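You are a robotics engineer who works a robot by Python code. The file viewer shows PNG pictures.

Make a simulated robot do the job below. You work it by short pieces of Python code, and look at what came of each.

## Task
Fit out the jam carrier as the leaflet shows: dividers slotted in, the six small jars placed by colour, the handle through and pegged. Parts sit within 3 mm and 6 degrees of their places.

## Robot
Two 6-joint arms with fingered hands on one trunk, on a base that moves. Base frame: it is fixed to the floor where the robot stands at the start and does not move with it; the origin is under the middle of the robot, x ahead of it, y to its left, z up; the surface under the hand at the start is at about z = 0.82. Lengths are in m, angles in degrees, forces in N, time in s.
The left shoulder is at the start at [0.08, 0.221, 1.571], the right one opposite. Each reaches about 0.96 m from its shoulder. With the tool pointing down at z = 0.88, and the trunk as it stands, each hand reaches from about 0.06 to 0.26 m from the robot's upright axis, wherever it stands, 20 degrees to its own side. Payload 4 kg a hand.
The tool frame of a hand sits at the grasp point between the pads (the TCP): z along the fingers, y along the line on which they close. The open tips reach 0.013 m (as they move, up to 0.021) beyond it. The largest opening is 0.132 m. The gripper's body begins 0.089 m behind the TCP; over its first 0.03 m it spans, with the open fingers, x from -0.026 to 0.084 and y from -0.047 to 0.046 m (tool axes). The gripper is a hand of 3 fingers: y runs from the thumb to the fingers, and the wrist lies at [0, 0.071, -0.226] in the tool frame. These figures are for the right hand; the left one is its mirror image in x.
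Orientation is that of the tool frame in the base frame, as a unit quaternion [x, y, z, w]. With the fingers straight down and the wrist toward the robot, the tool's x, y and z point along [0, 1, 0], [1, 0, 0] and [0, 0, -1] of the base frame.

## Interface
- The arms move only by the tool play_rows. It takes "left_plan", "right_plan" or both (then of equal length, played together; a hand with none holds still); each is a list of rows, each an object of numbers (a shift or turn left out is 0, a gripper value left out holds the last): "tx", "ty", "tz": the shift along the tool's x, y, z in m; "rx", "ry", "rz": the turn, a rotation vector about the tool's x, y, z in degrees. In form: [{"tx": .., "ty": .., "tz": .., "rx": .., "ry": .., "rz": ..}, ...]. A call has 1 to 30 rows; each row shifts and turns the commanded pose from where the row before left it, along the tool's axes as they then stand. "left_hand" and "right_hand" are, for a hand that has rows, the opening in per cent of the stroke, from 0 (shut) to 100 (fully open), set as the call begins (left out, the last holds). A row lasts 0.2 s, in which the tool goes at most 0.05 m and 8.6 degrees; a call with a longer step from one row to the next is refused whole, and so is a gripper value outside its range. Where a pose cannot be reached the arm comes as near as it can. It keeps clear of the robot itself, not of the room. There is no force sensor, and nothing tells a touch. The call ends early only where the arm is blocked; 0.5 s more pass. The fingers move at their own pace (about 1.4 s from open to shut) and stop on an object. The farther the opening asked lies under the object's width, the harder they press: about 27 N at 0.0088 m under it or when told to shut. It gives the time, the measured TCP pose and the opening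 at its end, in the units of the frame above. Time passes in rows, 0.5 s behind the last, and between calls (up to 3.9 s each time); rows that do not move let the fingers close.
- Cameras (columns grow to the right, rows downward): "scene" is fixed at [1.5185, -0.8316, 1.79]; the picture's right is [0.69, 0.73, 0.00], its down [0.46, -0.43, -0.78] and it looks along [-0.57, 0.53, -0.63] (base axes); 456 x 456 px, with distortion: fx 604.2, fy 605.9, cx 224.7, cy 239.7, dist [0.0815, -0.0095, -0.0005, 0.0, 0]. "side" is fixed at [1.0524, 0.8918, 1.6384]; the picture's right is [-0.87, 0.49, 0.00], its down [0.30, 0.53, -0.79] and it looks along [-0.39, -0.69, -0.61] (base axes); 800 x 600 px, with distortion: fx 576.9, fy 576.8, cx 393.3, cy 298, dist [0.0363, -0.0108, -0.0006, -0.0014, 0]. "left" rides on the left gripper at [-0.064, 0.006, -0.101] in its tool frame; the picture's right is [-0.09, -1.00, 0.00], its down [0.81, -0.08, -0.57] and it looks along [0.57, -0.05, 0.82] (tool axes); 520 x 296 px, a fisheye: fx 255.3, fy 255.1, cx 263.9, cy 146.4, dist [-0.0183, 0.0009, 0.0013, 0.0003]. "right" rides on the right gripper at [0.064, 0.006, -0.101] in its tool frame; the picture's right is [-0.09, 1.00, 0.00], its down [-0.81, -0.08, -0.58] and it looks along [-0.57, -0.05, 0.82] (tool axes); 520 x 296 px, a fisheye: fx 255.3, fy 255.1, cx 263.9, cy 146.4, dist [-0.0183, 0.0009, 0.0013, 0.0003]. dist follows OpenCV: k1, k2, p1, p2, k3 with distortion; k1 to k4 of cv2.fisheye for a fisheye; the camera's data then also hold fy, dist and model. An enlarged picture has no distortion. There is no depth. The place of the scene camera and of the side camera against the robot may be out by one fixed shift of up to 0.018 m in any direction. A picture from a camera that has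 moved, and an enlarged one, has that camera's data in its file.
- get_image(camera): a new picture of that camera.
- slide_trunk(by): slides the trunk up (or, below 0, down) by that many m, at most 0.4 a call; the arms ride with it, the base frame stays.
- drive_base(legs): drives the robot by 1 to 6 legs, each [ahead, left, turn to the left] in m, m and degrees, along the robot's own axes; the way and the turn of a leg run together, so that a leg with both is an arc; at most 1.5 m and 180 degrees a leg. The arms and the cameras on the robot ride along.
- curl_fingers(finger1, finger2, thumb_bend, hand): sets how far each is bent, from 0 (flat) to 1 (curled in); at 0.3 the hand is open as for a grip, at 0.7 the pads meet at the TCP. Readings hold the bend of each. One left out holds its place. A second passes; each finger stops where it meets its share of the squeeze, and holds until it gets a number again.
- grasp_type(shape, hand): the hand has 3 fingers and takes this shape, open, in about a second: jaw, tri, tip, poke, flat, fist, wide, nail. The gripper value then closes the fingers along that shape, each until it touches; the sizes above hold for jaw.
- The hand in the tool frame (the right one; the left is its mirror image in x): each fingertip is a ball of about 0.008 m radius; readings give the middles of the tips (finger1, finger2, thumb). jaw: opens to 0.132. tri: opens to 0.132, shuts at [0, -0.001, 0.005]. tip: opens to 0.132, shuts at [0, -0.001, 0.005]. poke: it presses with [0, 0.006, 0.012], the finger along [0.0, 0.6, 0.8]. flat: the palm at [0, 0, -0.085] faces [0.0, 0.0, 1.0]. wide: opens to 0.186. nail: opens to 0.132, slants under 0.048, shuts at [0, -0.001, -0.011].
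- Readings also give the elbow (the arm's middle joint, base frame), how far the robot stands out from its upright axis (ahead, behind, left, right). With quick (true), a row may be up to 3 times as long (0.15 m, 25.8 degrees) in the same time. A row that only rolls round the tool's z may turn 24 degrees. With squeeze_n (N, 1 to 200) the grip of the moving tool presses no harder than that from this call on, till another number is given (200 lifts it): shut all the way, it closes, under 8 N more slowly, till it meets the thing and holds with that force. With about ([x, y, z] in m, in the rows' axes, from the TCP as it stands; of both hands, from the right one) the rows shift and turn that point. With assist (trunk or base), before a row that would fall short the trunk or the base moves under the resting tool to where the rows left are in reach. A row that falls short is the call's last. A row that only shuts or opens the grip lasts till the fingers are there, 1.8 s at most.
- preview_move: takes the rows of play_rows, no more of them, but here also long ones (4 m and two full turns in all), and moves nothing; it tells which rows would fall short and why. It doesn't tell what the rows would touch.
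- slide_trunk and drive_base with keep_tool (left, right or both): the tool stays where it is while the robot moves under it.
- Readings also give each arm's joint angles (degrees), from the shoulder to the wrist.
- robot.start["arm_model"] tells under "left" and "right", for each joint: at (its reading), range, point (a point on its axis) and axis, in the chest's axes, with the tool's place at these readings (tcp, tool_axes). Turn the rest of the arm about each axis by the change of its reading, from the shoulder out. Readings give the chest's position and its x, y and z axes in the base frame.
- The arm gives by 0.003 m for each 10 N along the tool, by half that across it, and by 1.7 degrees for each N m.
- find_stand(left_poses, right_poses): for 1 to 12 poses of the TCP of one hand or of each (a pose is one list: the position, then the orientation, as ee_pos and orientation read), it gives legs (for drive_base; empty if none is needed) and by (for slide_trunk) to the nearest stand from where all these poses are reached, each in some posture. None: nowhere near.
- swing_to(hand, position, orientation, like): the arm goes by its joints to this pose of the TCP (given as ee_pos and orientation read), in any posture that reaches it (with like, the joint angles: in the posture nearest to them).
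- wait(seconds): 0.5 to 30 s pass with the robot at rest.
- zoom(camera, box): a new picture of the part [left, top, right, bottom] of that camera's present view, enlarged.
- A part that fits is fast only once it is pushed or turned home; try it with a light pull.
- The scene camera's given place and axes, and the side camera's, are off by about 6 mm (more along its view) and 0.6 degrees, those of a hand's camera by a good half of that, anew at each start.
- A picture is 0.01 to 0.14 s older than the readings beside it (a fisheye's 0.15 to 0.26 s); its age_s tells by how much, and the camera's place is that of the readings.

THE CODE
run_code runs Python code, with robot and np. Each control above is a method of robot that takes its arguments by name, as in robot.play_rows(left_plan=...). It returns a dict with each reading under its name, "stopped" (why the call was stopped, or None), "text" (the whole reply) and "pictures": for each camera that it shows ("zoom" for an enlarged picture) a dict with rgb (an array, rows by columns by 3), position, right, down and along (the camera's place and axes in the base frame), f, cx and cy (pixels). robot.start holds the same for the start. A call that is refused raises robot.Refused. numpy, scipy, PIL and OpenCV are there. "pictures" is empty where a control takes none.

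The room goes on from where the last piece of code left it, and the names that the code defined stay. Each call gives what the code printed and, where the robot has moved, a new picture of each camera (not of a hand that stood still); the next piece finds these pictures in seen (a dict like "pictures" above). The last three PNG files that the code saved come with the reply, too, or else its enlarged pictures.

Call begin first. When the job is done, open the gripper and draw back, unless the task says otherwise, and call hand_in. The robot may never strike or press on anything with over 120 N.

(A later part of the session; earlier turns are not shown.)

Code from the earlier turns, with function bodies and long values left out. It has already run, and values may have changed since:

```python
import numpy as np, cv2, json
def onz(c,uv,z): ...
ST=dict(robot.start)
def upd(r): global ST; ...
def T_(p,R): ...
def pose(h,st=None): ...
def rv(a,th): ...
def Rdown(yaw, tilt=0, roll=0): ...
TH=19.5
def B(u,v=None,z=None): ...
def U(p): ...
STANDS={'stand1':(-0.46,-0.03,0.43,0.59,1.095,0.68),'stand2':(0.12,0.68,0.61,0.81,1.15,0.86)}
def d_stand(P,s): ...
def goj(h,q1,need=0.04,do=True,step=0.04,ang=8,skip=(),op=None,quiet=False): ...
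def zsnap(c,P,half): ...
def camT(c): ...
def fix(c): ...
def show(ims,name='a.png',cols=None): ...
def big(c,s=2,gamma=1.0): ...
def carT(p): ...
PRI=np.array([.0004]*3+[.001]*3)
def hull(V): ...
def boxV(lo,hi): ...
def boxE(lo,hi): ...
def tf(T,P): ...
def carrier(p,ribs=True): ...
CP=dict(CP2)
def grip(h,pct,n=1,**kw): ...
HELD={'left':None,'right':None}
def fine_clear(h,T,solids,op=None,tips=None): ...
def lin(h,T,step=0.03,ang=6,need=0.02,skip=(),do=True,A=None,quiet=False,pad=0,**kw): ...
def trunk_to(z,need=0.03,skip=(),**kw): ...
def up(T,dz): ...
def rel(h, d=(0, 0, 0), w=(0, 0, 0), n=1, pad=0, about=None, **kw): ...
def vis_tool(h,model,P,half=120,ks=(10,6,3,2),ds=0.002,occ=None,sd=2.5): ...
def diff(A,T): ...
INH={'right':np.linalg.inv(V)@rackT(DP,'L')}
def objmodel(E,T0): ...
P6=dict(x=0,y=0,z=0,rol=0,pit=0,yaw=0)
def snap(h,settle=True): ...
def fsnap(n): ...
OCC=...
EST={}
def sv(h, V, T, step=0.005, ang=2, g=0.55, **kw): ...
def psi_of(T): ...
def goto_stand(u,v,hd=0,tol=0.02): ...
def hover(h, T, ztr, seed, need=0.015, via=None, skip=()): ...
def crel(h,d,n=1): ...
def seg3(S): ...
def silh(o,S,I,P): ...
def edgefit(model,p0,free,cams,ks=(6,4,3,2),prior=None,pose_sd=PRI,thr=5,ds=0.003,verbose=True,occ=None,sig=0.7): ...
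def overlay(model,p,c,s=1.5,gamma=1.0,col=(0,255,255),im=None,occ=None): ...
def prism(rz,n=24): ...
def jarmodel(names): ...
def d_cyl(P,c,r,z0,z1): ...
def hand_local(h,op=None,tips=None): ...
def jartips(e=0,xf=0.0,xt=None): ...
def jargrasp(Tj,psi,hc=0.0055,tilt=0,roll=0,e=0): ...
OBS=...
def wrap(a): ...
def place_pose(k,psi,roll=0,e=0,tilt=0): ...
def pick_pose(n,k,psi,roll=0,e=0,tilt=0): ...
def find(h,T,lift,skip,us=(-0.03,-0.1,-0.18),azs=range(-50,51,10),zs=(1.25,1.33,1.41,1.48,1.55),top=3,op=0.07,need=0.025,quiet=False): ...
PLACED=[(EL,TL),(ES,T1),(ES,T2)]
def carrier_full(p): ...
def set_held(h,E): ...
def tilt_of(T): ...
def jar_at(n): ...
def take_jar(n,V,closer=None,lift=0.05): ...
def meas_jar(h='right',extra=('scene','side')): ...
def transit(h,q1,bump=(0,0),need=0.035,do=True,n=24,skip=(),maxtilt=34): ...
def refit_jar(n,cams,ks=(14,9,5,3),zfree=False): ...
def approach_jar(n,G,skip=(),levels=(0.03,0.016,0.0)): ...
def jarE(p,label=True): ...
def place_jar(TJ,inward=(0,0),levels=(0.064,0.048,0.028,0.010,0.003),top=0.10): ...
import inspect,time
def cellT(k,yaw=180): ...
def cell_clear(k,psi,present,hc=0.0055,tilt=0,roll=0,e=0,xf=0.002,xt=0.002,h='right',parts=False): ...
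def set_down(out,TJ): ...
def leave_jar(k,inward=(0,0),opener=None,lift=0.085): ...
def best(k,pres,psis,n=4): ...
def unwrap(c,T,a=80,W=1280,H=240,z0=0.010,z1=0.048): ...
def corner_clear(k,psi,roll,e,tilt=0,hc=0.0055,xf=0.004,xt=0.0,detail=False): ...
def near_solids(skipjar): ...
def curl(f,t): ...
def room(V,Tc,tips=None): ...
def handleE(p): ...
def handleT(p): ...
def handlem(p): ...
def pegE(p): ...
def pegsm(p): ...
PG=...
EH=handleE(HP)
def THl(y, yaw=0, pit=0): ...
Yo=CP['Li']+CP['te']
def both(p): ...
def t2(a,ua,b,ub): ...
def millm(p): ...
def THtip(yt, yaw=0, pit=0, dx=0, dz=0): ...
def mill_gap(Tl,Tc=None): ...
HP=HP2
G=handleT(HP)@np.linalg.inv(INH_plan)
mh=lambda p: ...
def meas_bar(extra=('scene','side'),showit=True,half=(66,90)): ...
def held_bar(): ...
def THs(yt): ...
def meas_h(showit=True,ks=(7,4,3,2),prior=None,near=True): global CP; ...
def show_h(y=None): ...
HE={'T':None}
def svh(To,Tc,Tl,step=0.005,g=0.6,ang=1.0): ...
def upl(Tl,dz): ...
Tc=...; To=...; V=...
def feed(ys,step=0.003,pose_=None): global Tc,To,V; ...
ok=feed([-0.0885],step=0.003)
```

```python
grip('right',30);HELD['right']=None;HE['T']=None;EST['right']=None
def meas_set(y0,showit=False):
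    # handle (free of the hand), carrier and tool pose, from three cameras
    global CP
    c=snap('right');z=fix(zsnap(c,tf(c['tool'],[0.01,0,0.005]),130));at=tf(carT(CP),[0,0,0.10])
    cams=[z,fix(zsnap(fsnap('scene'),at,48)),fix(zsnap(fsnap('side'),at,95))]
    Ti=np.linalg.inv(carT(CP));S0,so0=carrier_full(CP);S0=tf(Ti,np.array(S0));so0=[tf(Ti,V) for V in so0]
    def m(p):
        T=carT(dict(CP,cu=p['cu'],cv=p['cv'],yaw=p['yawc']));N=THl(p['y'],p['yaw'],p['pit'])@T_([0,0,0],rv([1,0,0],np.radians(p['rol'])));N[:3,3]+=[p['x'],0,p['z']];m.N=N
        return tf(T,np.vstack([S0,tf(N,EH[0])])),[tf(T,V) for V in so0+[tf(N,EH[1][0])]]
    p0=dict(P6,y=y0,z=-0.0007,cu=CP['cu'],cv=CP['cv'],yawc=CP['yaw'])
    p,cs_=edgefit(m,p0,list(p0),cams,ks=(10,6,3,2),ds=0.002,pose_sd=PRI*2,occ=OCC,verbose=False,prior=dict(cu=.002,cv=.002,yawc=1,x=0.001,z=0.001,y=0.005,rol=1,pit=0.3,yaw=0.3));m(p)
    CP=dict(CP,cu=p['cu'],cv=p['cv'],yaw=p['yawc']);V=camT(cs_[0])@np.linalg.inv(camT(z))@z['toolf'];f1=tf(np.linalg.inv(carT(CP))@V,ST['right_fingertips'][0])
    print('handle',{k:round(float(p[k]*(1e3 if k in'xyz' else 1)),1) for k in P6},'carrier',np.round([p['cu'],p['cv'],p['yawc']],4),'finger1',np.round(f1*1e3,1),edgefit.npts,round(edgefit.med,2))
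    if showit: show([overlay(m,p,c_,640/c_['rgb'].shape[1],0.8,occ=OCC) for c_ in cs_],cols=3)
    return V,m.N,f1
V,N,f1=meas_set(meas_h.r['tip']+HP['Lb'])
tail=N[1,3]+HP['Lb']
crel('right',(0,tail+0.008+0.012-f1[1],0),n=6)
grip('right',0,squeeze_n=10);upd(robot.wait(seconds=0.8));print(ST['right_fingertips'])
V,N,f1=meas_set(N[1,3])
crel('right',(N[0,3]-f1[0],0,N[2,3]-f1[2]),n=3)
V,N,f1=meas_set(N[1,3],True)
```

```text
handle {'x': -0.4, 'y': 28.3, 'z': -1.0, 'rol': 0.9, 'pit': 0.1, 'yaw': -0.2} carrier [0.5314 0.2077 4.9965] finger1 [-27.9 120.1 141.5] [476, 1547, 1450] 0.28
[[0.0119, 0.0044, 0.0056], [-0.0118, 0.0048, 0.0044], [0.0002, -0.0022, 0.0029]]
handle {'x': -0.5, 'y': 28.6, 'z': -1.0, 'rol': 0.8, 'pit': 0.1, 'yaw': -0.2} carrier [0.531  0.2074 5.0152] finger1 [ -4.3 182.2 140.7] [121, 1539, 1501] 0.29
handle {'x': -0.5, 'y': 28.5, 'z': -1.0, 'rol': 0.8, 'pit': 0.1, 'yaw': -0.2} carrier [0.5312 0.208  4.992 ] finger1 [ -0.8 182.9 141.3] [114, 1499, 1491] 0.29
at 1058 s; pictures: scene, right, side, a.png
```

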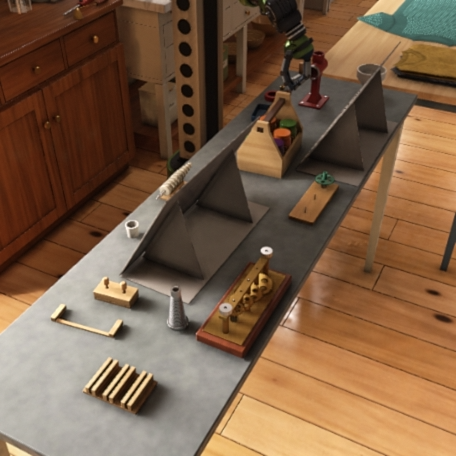

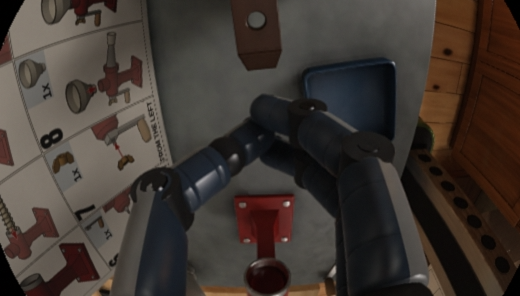

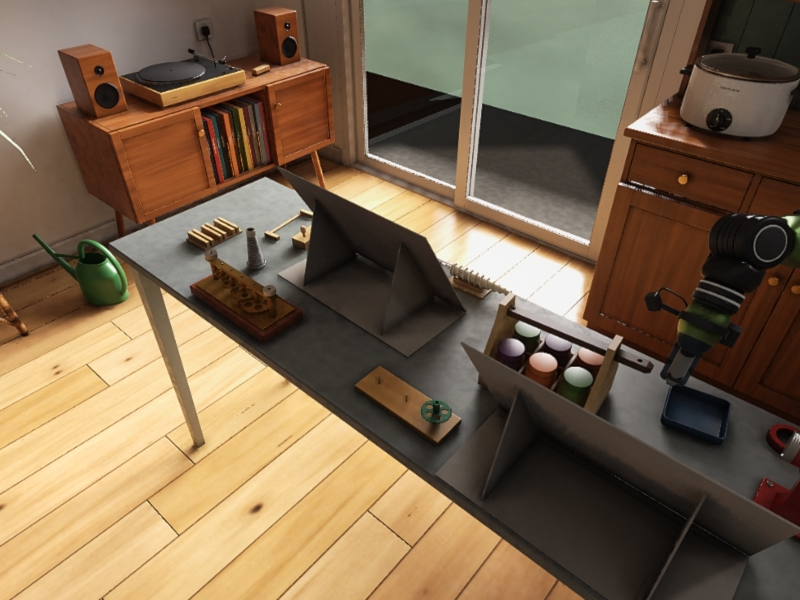

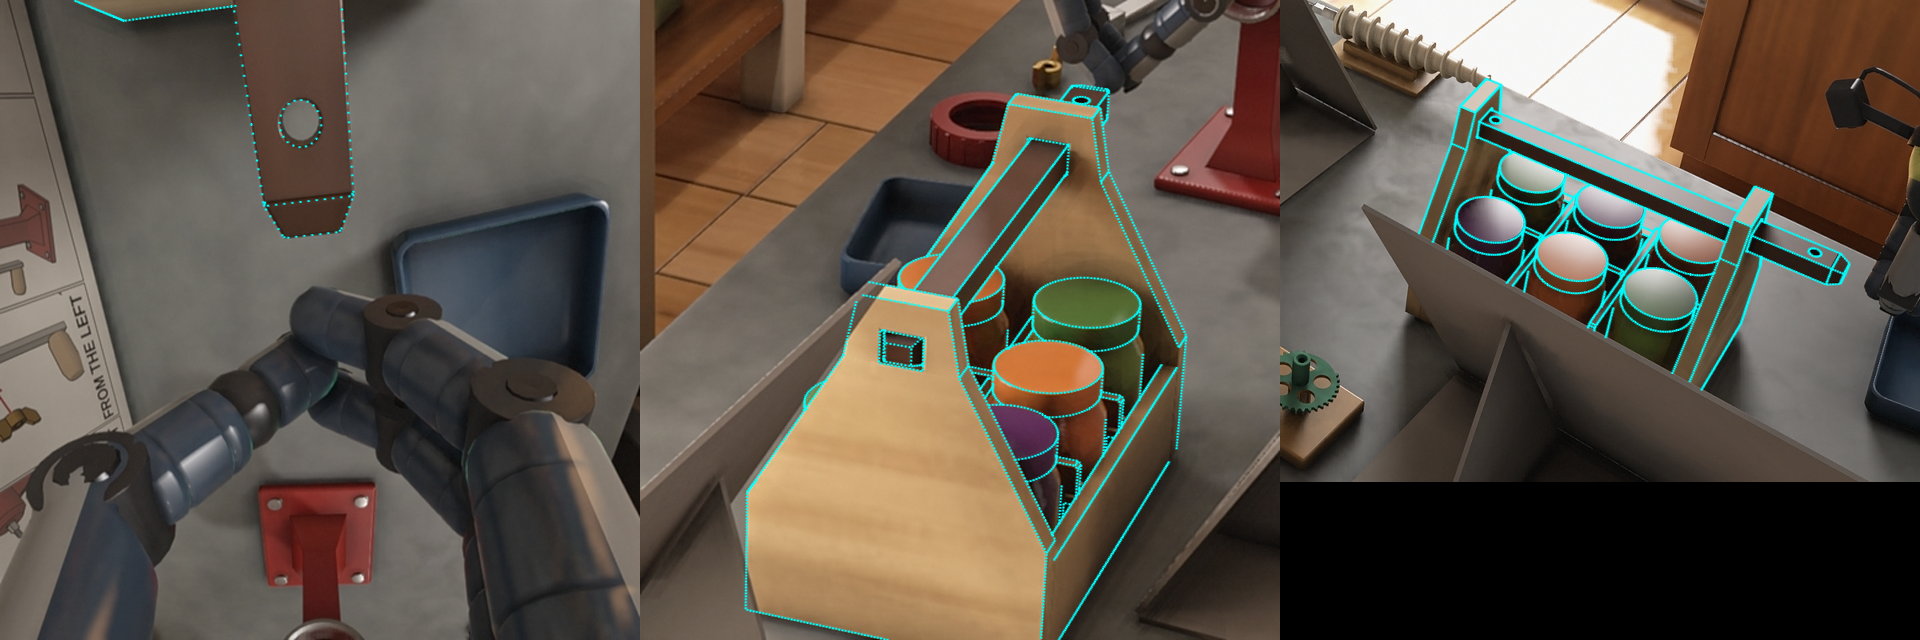

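```python
for target in (0.019,0.009,0.004):
    fy=target+HP['Lb']+0.008;d=np.array([0.5*(N[0,3]-f1[0]),fy-f1[1],0.5*(N[2,3]-f1[2])])
    crel('right',d,n=max(2,int(abs(d[1])/0.002)))
    V,N,f1=meas_set(target)
    if abs(N[1,3]-target)>0.003 or edgefit.med>0.7: print('check');break
else:
    for i in range(6):
        if N[1,3]<0.0007: break
        d=-min(0.002,max(0.0006,N[1,3]*0.55));crel('right',(0,d,0),n=3);V,N,f1=meas_set(N[1,3]+d)
    crel('right',(0,0.012,0),n=3);V,N,f1=meas_set(N[1,3],True)
```

```text
handle {'x': -0.3, 'y': 18.6, 'z': -0.8, 'rol': 0.8, 'pit': 0.0, 'yaw': -0.1} carrier [0.531  0.2077 4.9935] finger1 [ -1.1 159.7 140.4] [329, 1470, 1474] 0.29
handle {'x': -0.0, 'y': 9.7, 'z': -0.8, 'rol': 0.8, 'pit': -0.1, 'yaw': -0.2} carrier [0.5313 0.2079 4.9854] finger1 [ -0.4 150.9 140.7] [376, 1475, 1494] 0.3
handle {'x': -0.0, 'y': 4.6, 'z': -0.8, 'rol': 0.9, 'pit': -0.0, 'yaw': -0.3} carrier [0.5312 0.2076 4.9753] finger1 [ -0.3 146.  141.2] [317, 1494, 1493] 0.29
handle {'x': -0.1, 'y': 2.1, 'z': -0.8, 'rol': 0.8, 'pit': 0.0, 'yaw': -0.2} carrier [0.5312 0.2078 4.9701] finger1 [ -0.5 143.2 141.2] [354, 1513, 1493] 0.29
handle {'x': 0.1, 'y': 0.8, 'z': -0.8, 'rol': 0.8, 'pit': -0.0, 'yaw': -0.4} carrier [0.5313 0.2078 4.9663] finger1 [  0.4 142.  141.3] [355, 1508, 1504] 0.29
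handle {'x': 0.1, 'y': 0.8, 'z': -0.8, 'rol': 0.8, 'pit': -0.0, 'yaw': -0.4} carrier [0.5314 0.2078 4.975 ] finger1 [  0.1 142.1 141.4] [354, 1485, 1498] 0.29
handle {'x': 0.1, 'y': 0.8, 'z': -0.8, 'rol': 0.8, 'pit': -0.0, 'yaw': -0.4} carrier [0.5314 0.2079 4.9629] finger1 [ -0.2 142.2 141.3] [361, 1507, 1506] 0.29
handle {'x': 0.0, 'y': 0.0, 'z': -0.8, 'rol': 0.8, 'pit': -0.0, 'yaw': -0.3} carrier [0.5314 0.2075 4.9798] finger1 [ -1.3 141.2 141.4] [369, 1488, 1500] 0.29
handle {'x': 0.0, 'y': 0.1, 'z': -0.8, 'rol': 0.8, 'pit': -0.0, 'yaw': -0.3} carrier [0.5313 0.2074 4.9869] finger1 [ -1.2 153.1 142.5] [369, 1486, 1507] 0.29
at 1073 s; pictures: scene, right, side, a.png
```

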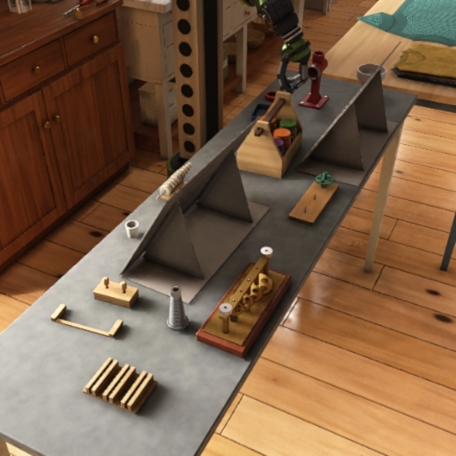

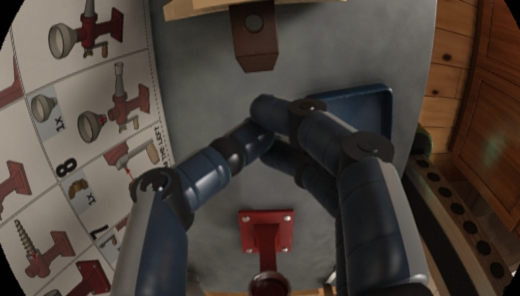

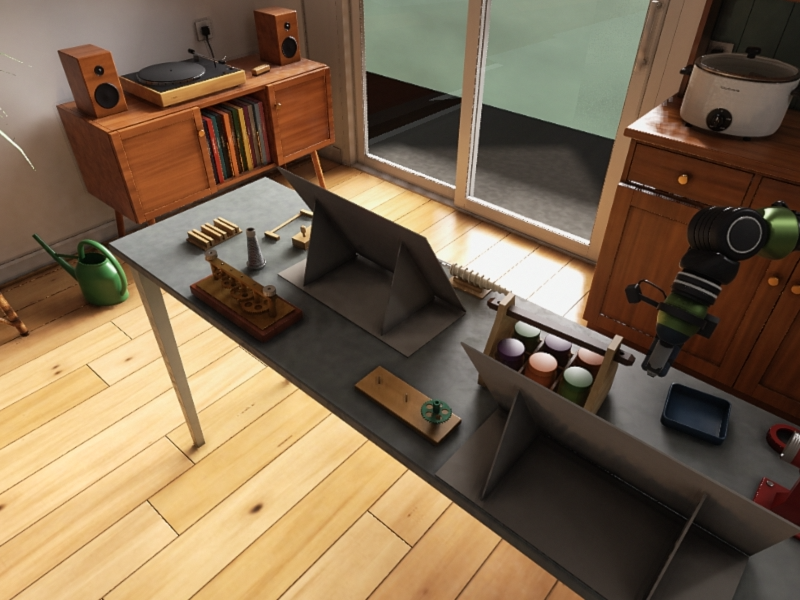

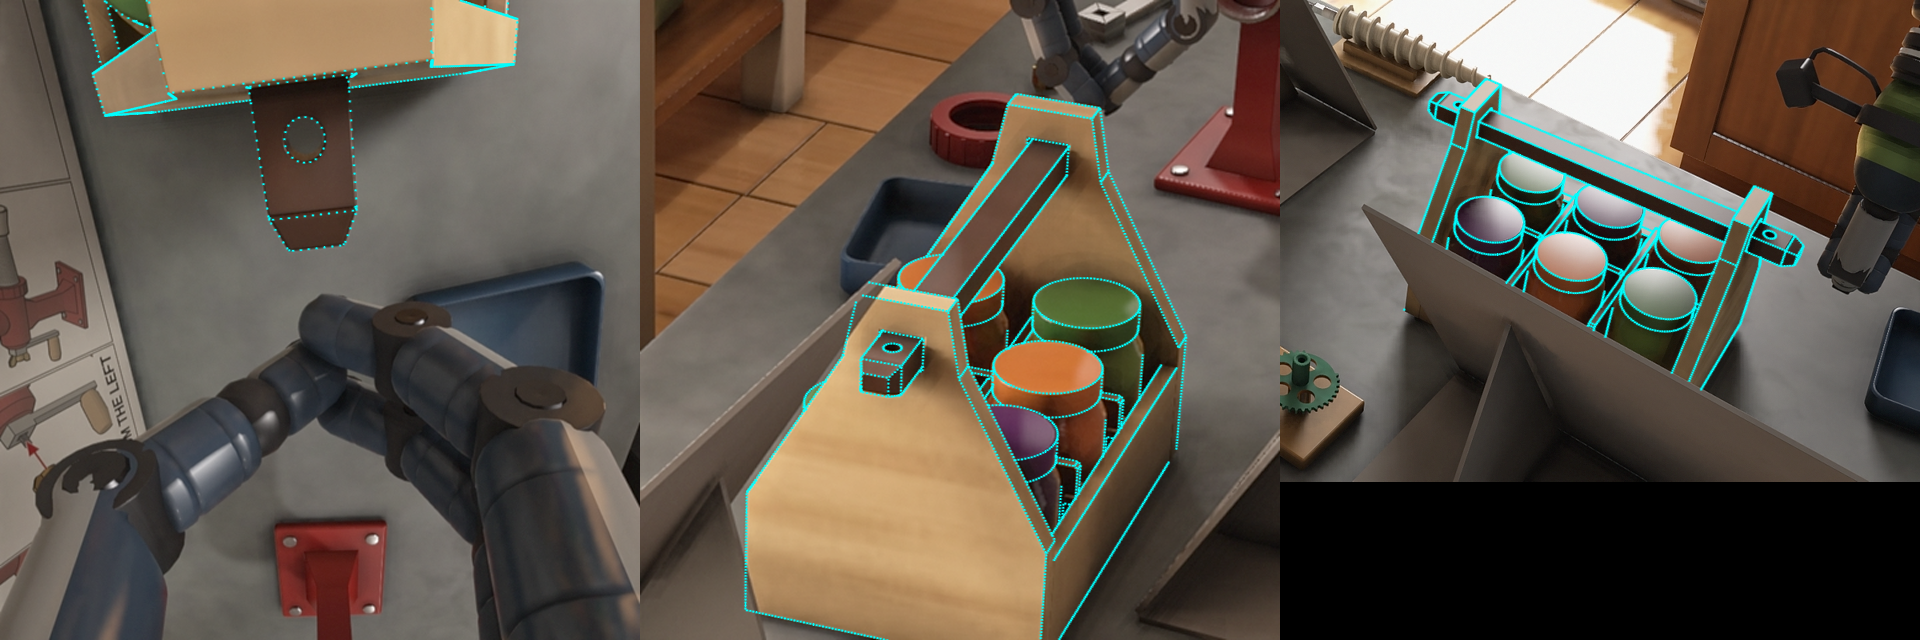

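```python
NH=N.copy();PLACED.append((EH,NH))
OBS['carrier']=((0.452,0.07,0.8),(0.61,0.345,0.99))
crel('right',(0,0.01,0.04),n=3)
ok=trunk_to(1.585,need=0.0,skip=('carrier',))
ok=ok and lin('right',up(pose('right'),1.22-pose('right')[2,3]),skip=('carrier',))
grip('right',20)
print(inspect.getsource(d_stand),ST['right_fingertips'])
PG['hh']=0.016;PG['rb']=0.007;PG['Ls']=0.028
def pegT(i): return T_(B(PG['u%d'%i],PG['v%d'%i],PG['z']),rv([0,0,1],np.radians(TH)))
def peggrasp(T,psi,hc=0.0065,roll=0,tilt=0):
    R=Rdown(psi,tilt,roll);return T_(T[:3,3]-[0,0,hc]-R@np.array([0,0.0025,0.0046]),R)
EP=pegE(PG)
s=STANDS['stand1'];BOARD=B(np.array([[u+du,v,z] for u,z in((s[2],0.8225),(s[3],s[4])) for du in(-0.002,0.006) for v in(s[0],s[1])]))
CONE=B(0.635,-0.525,0.8225)+prism([(0.028,0),(0.012,0.112)])
for i in (0,1):
    for psi in range(150,291,15):
        Gq=peggrasp(pegT(i),psi+TH);so=[BOARD,CONE]+([tf(pegT(1),EP[1][0])] if i==0 else [])
        print(i,psi,[fine_clear('right',Gq,[V_],op=0.026)[0] for V_ in so])
```

```text
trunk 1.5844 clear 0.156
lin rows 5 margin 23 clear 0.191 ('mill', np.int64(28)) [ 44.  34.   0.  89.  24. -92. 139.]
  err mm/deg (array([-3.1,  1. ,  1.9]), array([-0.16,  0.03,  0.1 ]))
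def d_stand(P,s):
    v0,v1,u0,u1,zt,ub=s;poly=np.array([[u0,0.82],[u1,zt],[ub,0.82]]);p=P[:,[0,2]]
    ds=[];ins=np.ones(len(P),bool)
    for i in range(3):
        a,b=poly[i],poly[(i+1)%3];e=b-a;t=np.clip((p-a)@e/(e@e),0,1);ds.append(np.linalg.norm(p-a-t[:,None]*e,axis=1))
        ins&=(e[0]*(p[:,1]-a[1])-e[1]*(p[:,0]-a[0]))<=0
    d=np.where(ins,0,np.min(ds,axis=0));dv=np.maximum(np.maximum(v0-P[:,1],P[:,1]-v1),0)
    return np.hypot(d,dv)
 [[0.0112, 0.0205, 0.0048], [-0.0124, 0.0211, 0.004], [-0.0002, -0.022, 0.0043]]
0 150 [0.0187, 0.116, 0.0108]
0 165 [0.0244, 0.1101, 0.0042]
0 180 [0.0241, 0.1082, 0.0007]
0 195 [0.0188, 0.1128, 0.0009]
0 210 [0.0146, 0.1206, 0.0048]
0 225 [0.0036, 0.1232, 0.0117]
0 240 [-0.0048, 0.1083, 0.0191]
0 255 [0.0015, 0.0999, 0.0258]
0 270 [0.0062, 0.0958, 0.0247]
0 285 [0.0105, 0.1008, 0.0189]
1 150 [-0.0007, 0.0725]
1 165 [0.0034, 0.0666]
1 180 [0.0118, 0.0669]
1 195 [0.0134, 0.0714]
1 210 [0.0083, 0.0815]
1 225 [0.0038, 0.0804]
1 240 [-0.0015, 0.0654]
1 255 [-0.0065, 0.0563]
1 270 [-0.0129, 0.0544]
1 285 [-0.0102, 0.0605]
at 1078 s; pictures: scene, right, left, side
```

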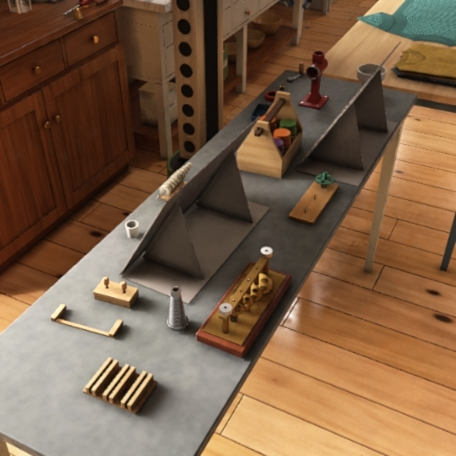

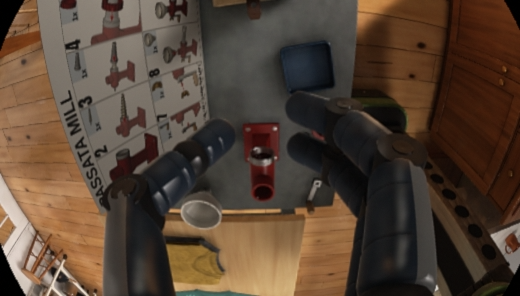

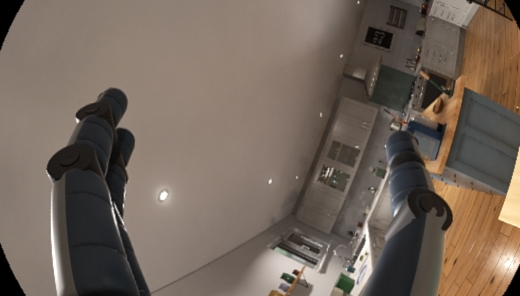

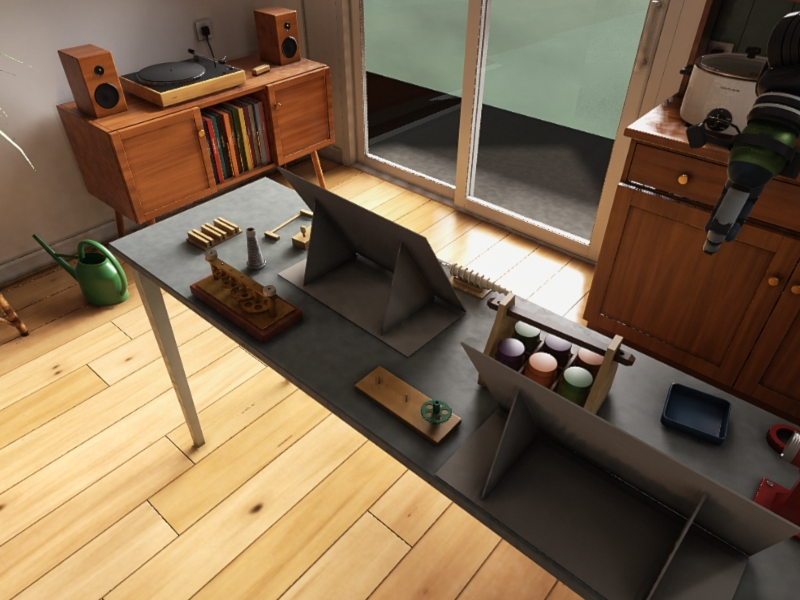

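```python
cs=fsnap('scene');zb=fix(zsnap(cs,B(0.49,-0.46,0.93),75))
bm=lambda p:(boxE([0,0,0],[1,1,1]) and [(BOARD[i],BOARD[j]) for i in range(8) for j in range(i+1,8) if bin(i^j).count('1')==1],[])
show([overlay(bm,{},zb,2,0.8)])
OBS['pegs']=((0.42,-0.535,0.8),(0.518,-0.485,0.873))
G0=peggrasp(pegT(0),152+TH);G1=peggrasp(pegT(1),190+TH)
for Gq in (G0,G1):
    print('pick',psi_of(Gq));find('right',Gq,0.10,('pegs','table'),azs=range(-10,46,5),zs=(1.41,1.48,1.55),top=3,op=0.026,need=0.005)
def pegseat(s,dz=0): return T_(tf(NH,[-s*HP['xh'],0,HP['h']])+[0,0,PG['hh']+dz],np.eye(3))   # s=+1 left, -1 right
for s,psi in ((-1,150),(1,80)):
    Gq=carT(CP)@peggrasp(pegseat(s,0.014),psi);print('place',s,np.round(pegseat(s)[:3,3],4),fine_clear('right',Gq,list(carrier(CP,False)[1]),op=0.008))
    find('right',Gq,0.07,('carrier',),zs=(1.48,1.55),top=4,op=0.026)
```

```text
pick 151.99999999999997
   m43 -0.1 -0.42 1.55 [ -22   10    0   70  -35  -58 -117] [ -22    8    0   90  -31  -72 -128] 0.029 stand1
   m41 -0.1 -0.46 1.55 [ -27   14    0   66  -37  -60 -111] [ -27   11    0   86  -33  -74 -123] 0.029 stand1
   m40 -0.03 -0.4 1.55 [ -23   -1    0   84  -35  -60 -118] [ -23   -3    0  102  -31  -75 -127] 0.029 stand1
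pick -170.0
   m34 -0.03 -0.73 1.48 [ -49   34    0   46  -31  -52 -127] [ -49   31    0   68  -26  -68 -138] 0.017 stand1
   m32 -0.03 -0.66 1.55 [ -44   27    0   46  -32  -43 -128] [ -44   22    0   71  -24  -60 -140] 0.017 stand1
   m30 -0.03 -0.73 1.41 [ -49   31    0   63  -27  -64 -135] [ -49   33    0   76  -25  -78 -142] 0.017 stand1
place -1 [-0.0007 -0.1132  0.1641] (-0.0012, 1, [-0.012, 0.012, 0.005])
   m36 -0.1 0.11 1.55 [ -25   28    0   67  -32  -70 -125] [ -25   29    0   77  -30  -79 -131] 0.085 stand1
   m36 -0.18 0.08 1.48 [ -25   45    0   48  -32  -68 -125] [ -25   46    0   58  -30  -78 -131] 0.085 stand1
   m34 -0.18 0.2 1.55 [ -14   37    0   51  -28  -58 -132] [ -14   36    0   64  -26  -69 -138] 0.085 stand1
   m31 -0.1 -0.01 1.55 [ -36   41    0   43  -37  -67 -110] [ -36   40    0   58  -35  -78 -118] 0.085 stand1
place 1 [0.0006 0.1133 0.1641] (-0.0007, 7, [0.0, -0.013, 0.004])
   m29 -0.1 0.85 1.55 [  24   37    0   50  -39  -76 -103] [  24   37    0   63  -38  -86 -111] 0.147 tray
   m21 -0.03 0.81 1.55 [  23   22    0   76  -38  -85 -109] [  23   23    0   86  -38  -94 -115] 0.147 tray
   m21 -0.18 0.76 1.48 [ 14  48   0  43 -40 -85 -97] [  14   48    0   54  -40  -94 -105] 0.147 tray
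   m21 -0.1 0.85 1.48 [  24   37    0   63  -38  -86 -111] [  24   39    0   71  -38  -94 -117] 0.147 tray
at 1078 s; pictures: a.png
```

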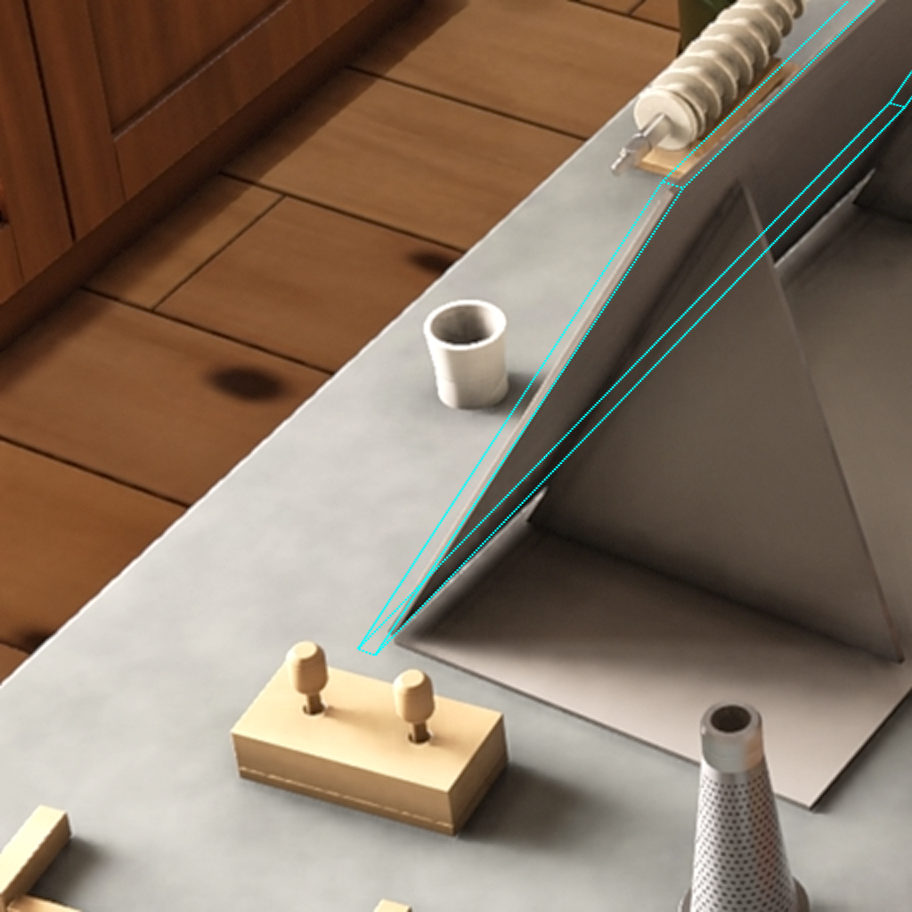

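```python
ok=goto_stand(-0.15,0.3,tol=0.06)
ok=ok and goj('right',np.array([-10,30,0,97,-31,-90,-132.]),need=0.06)
ok=ok and goto_stand(-0.1,-0.44)
ok=ok and hover('right',up(G0,0.10),1.55,[-24,9,0,88,-32,-73,-125],via=[-24,15,0,103,-31,-88,-132.])
if ok:
    c=snap('right');cs=fsnap('scene')
    pc=[fix(zsnap(c,B(0.468,-0.51,0.865),50)),fix(zsnap(cs,B(0.468,-0.51,0.86),18)),fix(zsnap(fsnap('side'),B(0.485,-0.51,0.86),16))]
    PG2,cs_=edgefit(pegsm,PG,['u0','v0','u1','v1'],pc,ks=(14,9,5,3),ds=0.0005,pose_sd=PRI,occ=OCC+[hull(boxV(B(0,0,0)*0+[-9,-9,0],[9,9,0.8432]))])
    show([overlay(pegsm,PG2,c_,620/c_['rgb'].shape[1],1.0,occ=OCC,col=(255,0,0)) for c_ in cs_],cols=3)
```

```text
drive clear (np.float64(0.1711699093163311), 'stand1', np.int64(49), 'right', np.float64(0.5641025641025641))
base [-0.159  0.293 -0.9  ]
rows 40 clear (np.float64(0.17904936905397528), 'stand1', np.int64(50))
right [-9.9, 30.0, 0.0, 97.3, -31.0, -90.2, -132.3] [0.5221 0.1134 1.2409]
drive clear (np.float64(0.1401610268640155), 'stand1', np.int64(28), 'right', np.float64(0.8205128205128205))
base [-0.0872 -0.4559  0.1   ]
drive clear (np.float64(0.18336271924858996), 'stand1', np.int64(28), 'right', np.float64(1.0))
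base [-0.1002 -0.4369  0.2   ]
hover q [ -23.   10.    0.   88.  -32.  -73. -126.] 0.0
trunk 1.5502 clear 0.066
pts [376, 433, 258] med px 0.43 {'u0': (0.4464, 0.0004), 'v0': (-0.5114, 0.0004), 'u1': (0.4902, 0.0004), 'v1': (-0.5063, 0.0004)}
at 1103 s; pictures: scene, right, left, side, a.png
```

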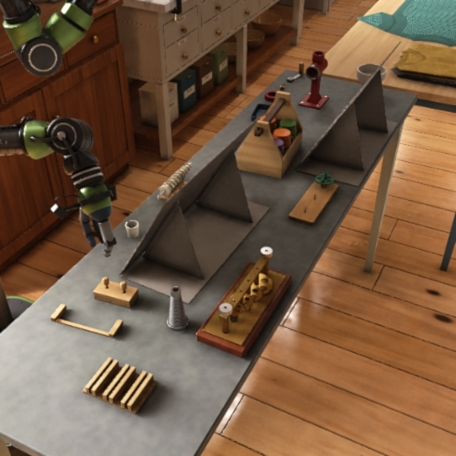

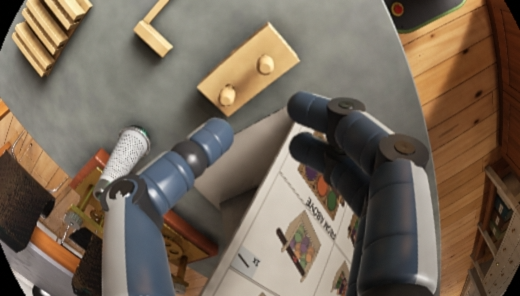

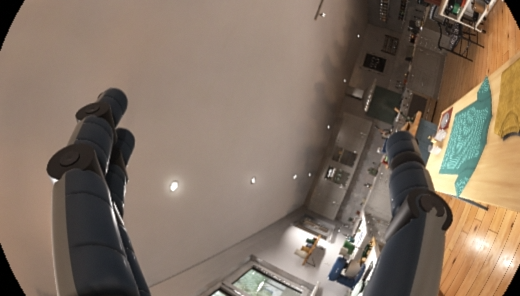

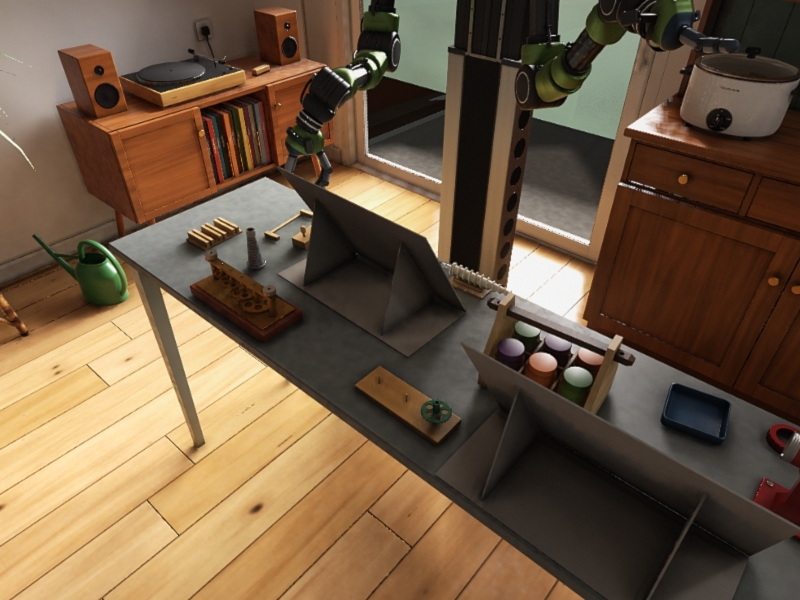

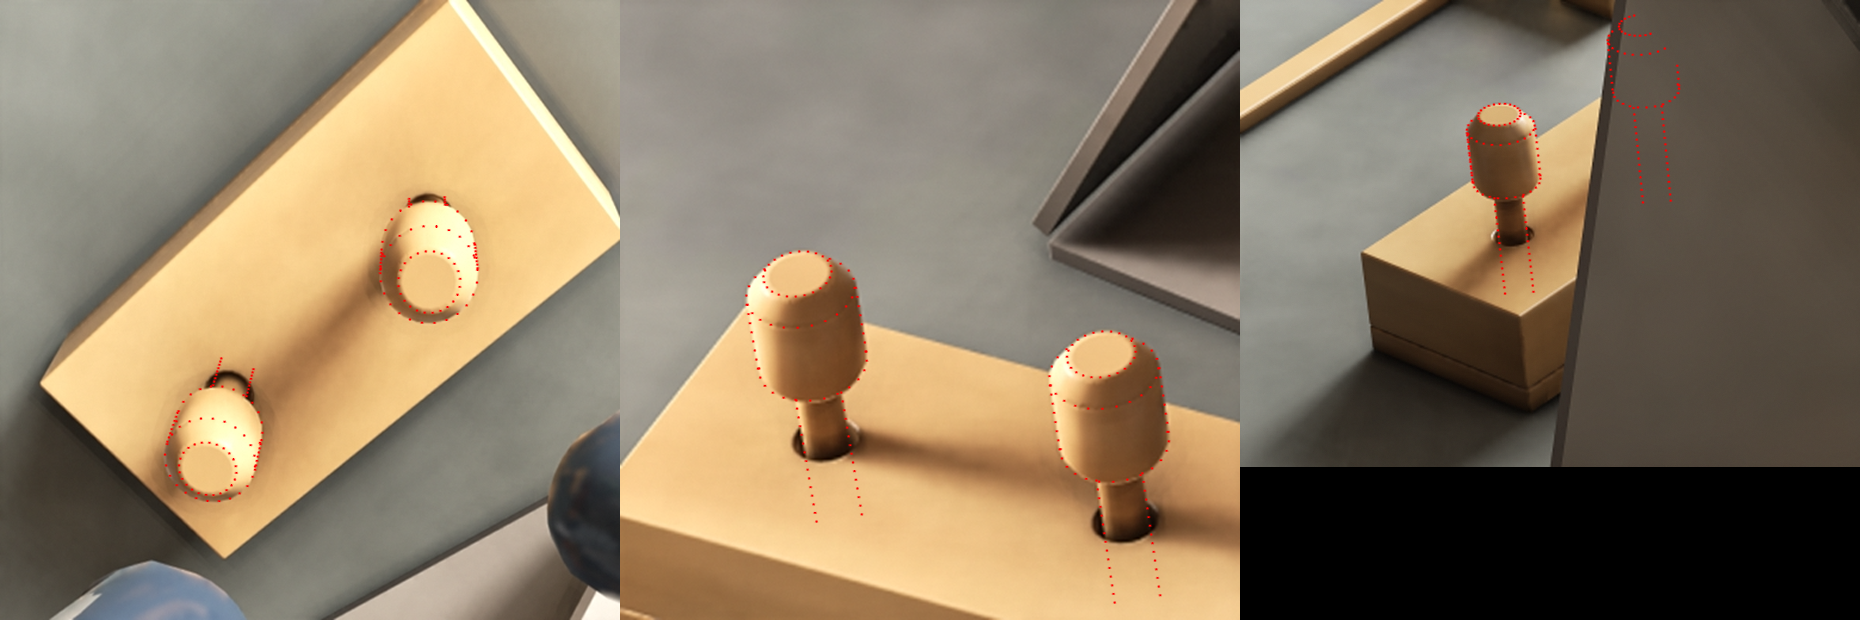

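```python
PG=PG2;sc=620/cs_[0]['rgb'].shape[1]
Cn=U(np.array([onz(cs_[0],np.array(p_)/sc,0.8431) for p_ in((42,383),(225,558),(622,236),(447,8))]));print(np.round(Cn,4))
BK=dict(bu=Cn[:,0].mean(),bv=Cn[:,1].mean(),yawb=7.0,bl=np.linalg.norm(Cn[0]-Cn[3])/2,bw=np.linalg.norm(Cn[0]-Cn[1])/2,bz=0.8431)
present=[0,1]
def blockm(p):
    q=dict(PG);q.update(BK);q.update(p);T=T_(B(q['bu'],q['bv'],0),rv([0,0,1],np.radians(TH+q['yawb'])));lo,hi=[-q['bl'],-q['bw'],0.8225],[q['bl'],q['bw'],q['bz']]
    E=pegE(q);S=[tf(T,seg3(boxE(lo,hi)))];so=[tf(T,boxV(lo,hi))]
    for i in present:
        Tp=T_(B(q['u%d'%i],q['v%d'%i],q['z']),np.eye(3));S.append(tf(Tp,E[0]));so+=[tf(Tp,V) for V in E[1]]
    return np.vstack(S),so
pc2=[fix(zsnap(c,B(0.468,-0.51,0.85),70)),fix(zsnap(cs,B(0.468,-0.51,0.85),27)),pc[2]]
p0=dict(BK,u0=PG['u0'],v0=PG['v0'],u1=PG['u1'],v1=PG['v1'],z=PG['z'])
p,cs2=edgefit(blockm,p0,list(p0),pc2,ks=(10,7,5,3),ds=0.0008,pose_sd=PRI*0.7,occ=OCC)
BK={k:p[k] for k in BK};PG.update({k:p[k] for k in('u0','v0','u1','v1','z')})
def approach_peg(i,psi):
    global G
    G=peggrasp(pegT(i),psi+TH);V=None
    if not lin('right',up(G,0.04),step=0.02,skip=('pegs',),need=0.008,quiet=True): return None
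    EST['right']=None
    for dz in (0.022,0.011,0.0,0.0,None):
        V,cz=vis_tool('right',blockm,pegT(i)[:3,3]-[0,0,0.015],ks=(12,7,4,2),half=95,ds=0.0008,sd=1.5);d=diff(V,G);print(d,edgefit.npts,round(edgefit.med,2))
        if edgefit.npts[0]<60 or edgefit.med>0.9: print('poor fit');V=None;break
        if dz is None or (np.abs(d[0]).max()<0.7): break
        sv('right',V,up(G,dz),0.004)
    EST['right']=None
    show([overlay(blockm,{},cz,1.4,0.9,col=(255,0,0)),big(zsnap(fsnap('scene'),G[:3,3],20),1.6,0.8)]);return V
V=approach_peg(0,152)
```

```text
[[ 0.515  -0.5253  0.8431]
 [ 0.5101 -0.4818  0.8431]
 [ 0.4218 -0.4925  0.8431]
 [ 0.4272 -0.5352  0.8431]]
pts [779, 798, 421] med px 0.26 {'bu': (0.4679, 0.0003), 'bv': (-0.509, 0.0003), 'yawb': (6.6491, 0.038), 'bl': (0.0449, 0.0), 'bw': (0.022, 0.0), 'bz': (0.8409, 0.0), 'u0': (0.4461, 0.0003), 'v0': (-0.5114, 0.0003), 'u1': (0.4901, 0.0003), 'v1': (-0.5063, 0.0003), 'z': (0.8703, 0.0001)}
(array([ 1.3,  1.4, 37.6]), array([ 0.15, -0.06, -0.01])) [511] 0.32
(array([-1.1, -0.6, 22.9]), array([ 0.14,  0.16, -0.02])) [475] 0.35
(array([-1.4, -0.9, 11.6]), array([ 0.09,  0.09, -0.05])) [549] 0.34
(array([ 0.1, -0.4, -0. ]), array([ 0.13,  0.12, -0.05])) [529] 0.35
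at 1109 s; pictures: scene, right, side, a.png
```

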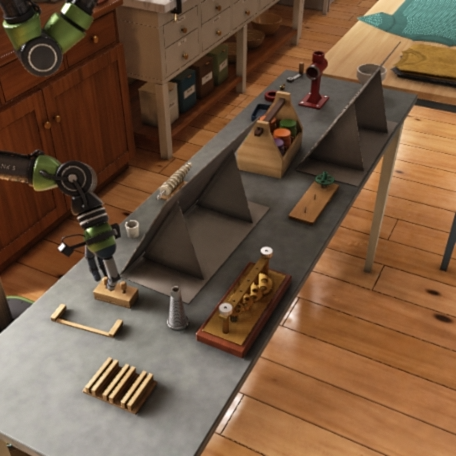

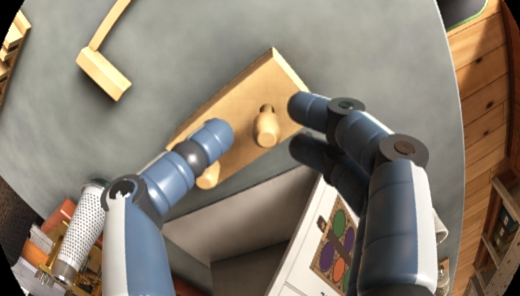

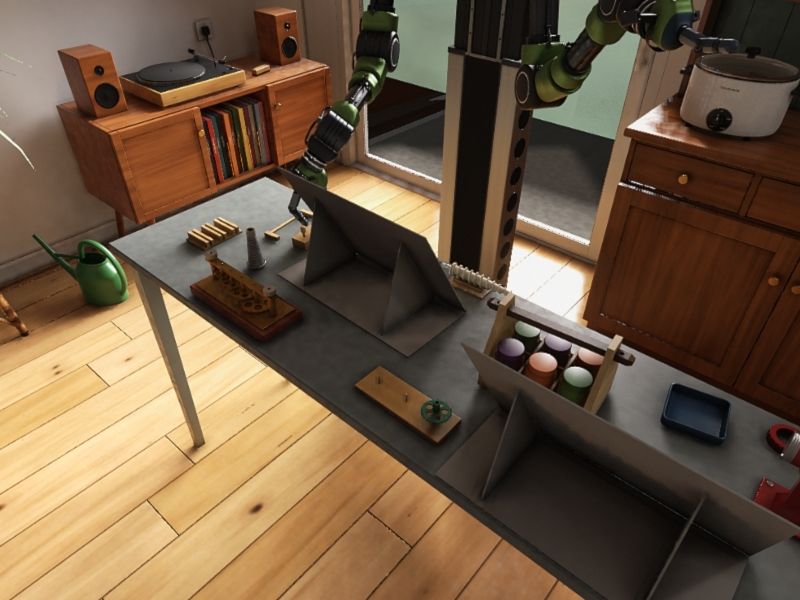

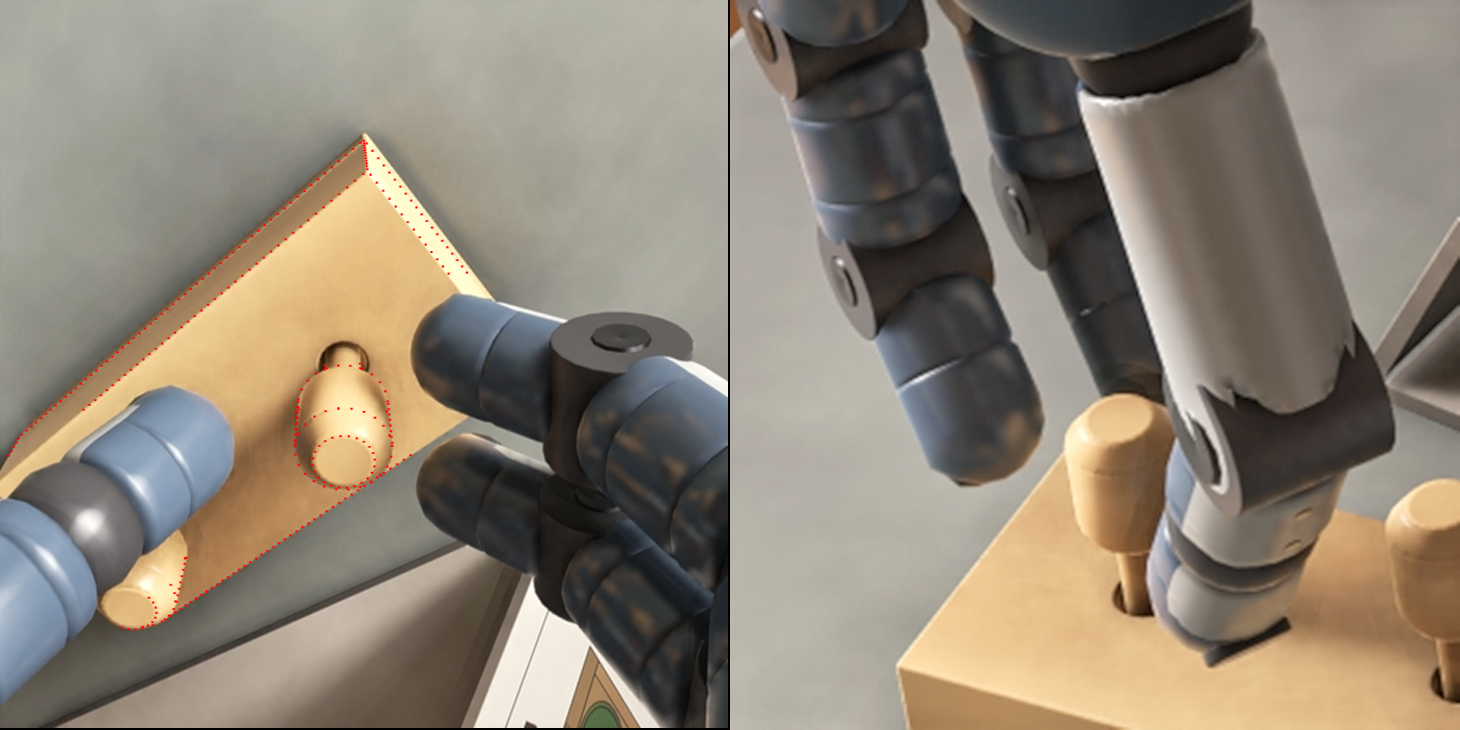

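```python
grip('right',0,squeeze_n=6);upd(robot.wait(seconds=1.5));print(ST['right_fingertips'],ST['right_opening'],ST['right_bend'])
c=snap('right');z=fix(zsnap(c,tf(c['tool'],[0,0,0.012]),55))
show([big(z,1.4,0.9),big(zsnap(fsnap('scene'),G[:3,3],16),1.6,0.8)])
```

```text
[[0.0115, 0.0108, 0.0052], [-0.0114, 0.0086, 0.0045], [-0.0003, -0.0087, 0.0044]] 0.003 [0.68, 0.7, 0.69]
at 1113 s; pictures: scene, right, side, a.png
```

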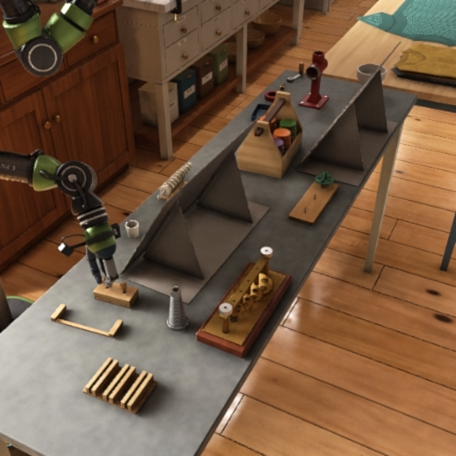

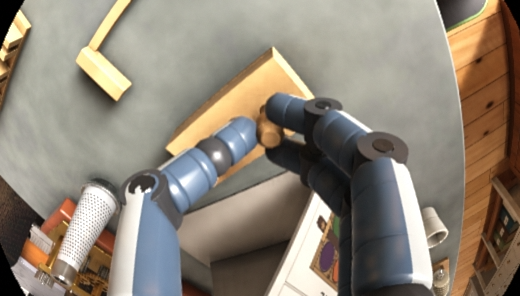

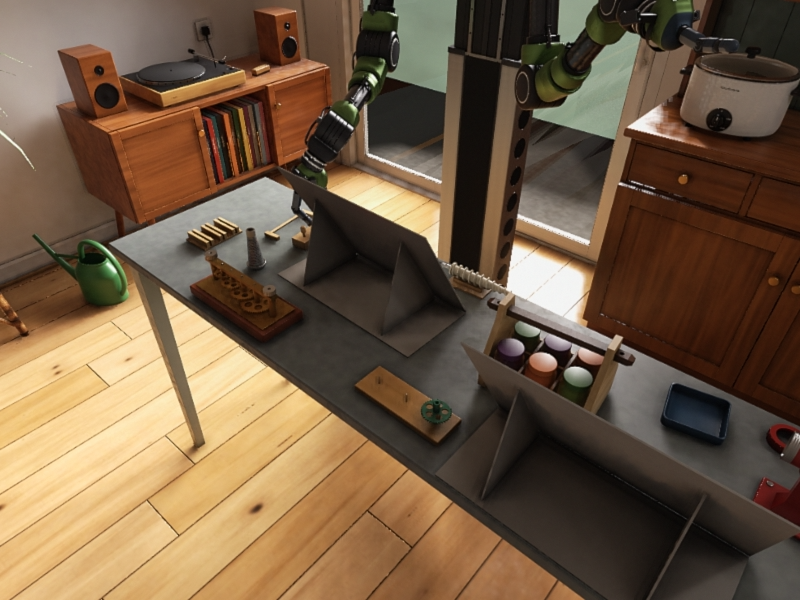

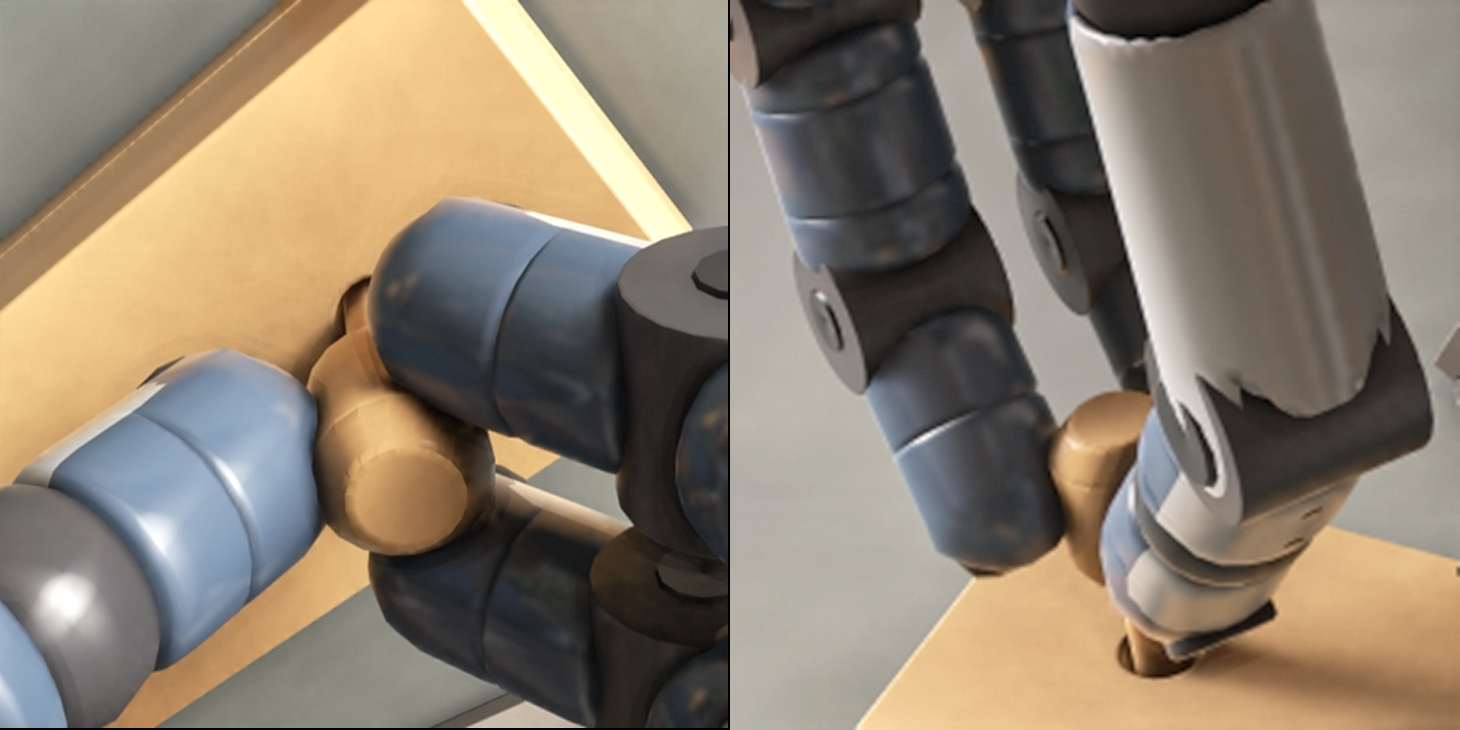

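```python
INH['right']=np.linalg.inv(V)@pegT(0)
rel('right',(0,0,0.010),n=5);rel('right',(0,0,0.028),n=7);upd(robot.wait(seconds=1.0));print(ST['right_fingertips'],ST['right_opening'])
c=snap('right');z=fix(zsnap(c,tf(c['tool'],[0,0,0.02]),55));T0=z['toolf']@INH['right'];P=tf(T0,[0,0,-0.022])
cams=[z,fix(zsnap(fsnap('scene'),P,16)),fix(zsnap(fsnap('side'),P,20))]
m=objmodel(EP,T0);show([overlay(m,P6,c_,620/c_['rgb'].shape[1],0.9,col=(255,0,0),occ=OCC) for c_ in cams],cols=3)
```

```text
[[0.0115, 0.0108, 0.0052], [-0.0114, 0.0086, 0.0045], [0.0, -0.0102, 0.0036]] 0.0031
at 1117 s; pictures: scene, right, side, a.png
```

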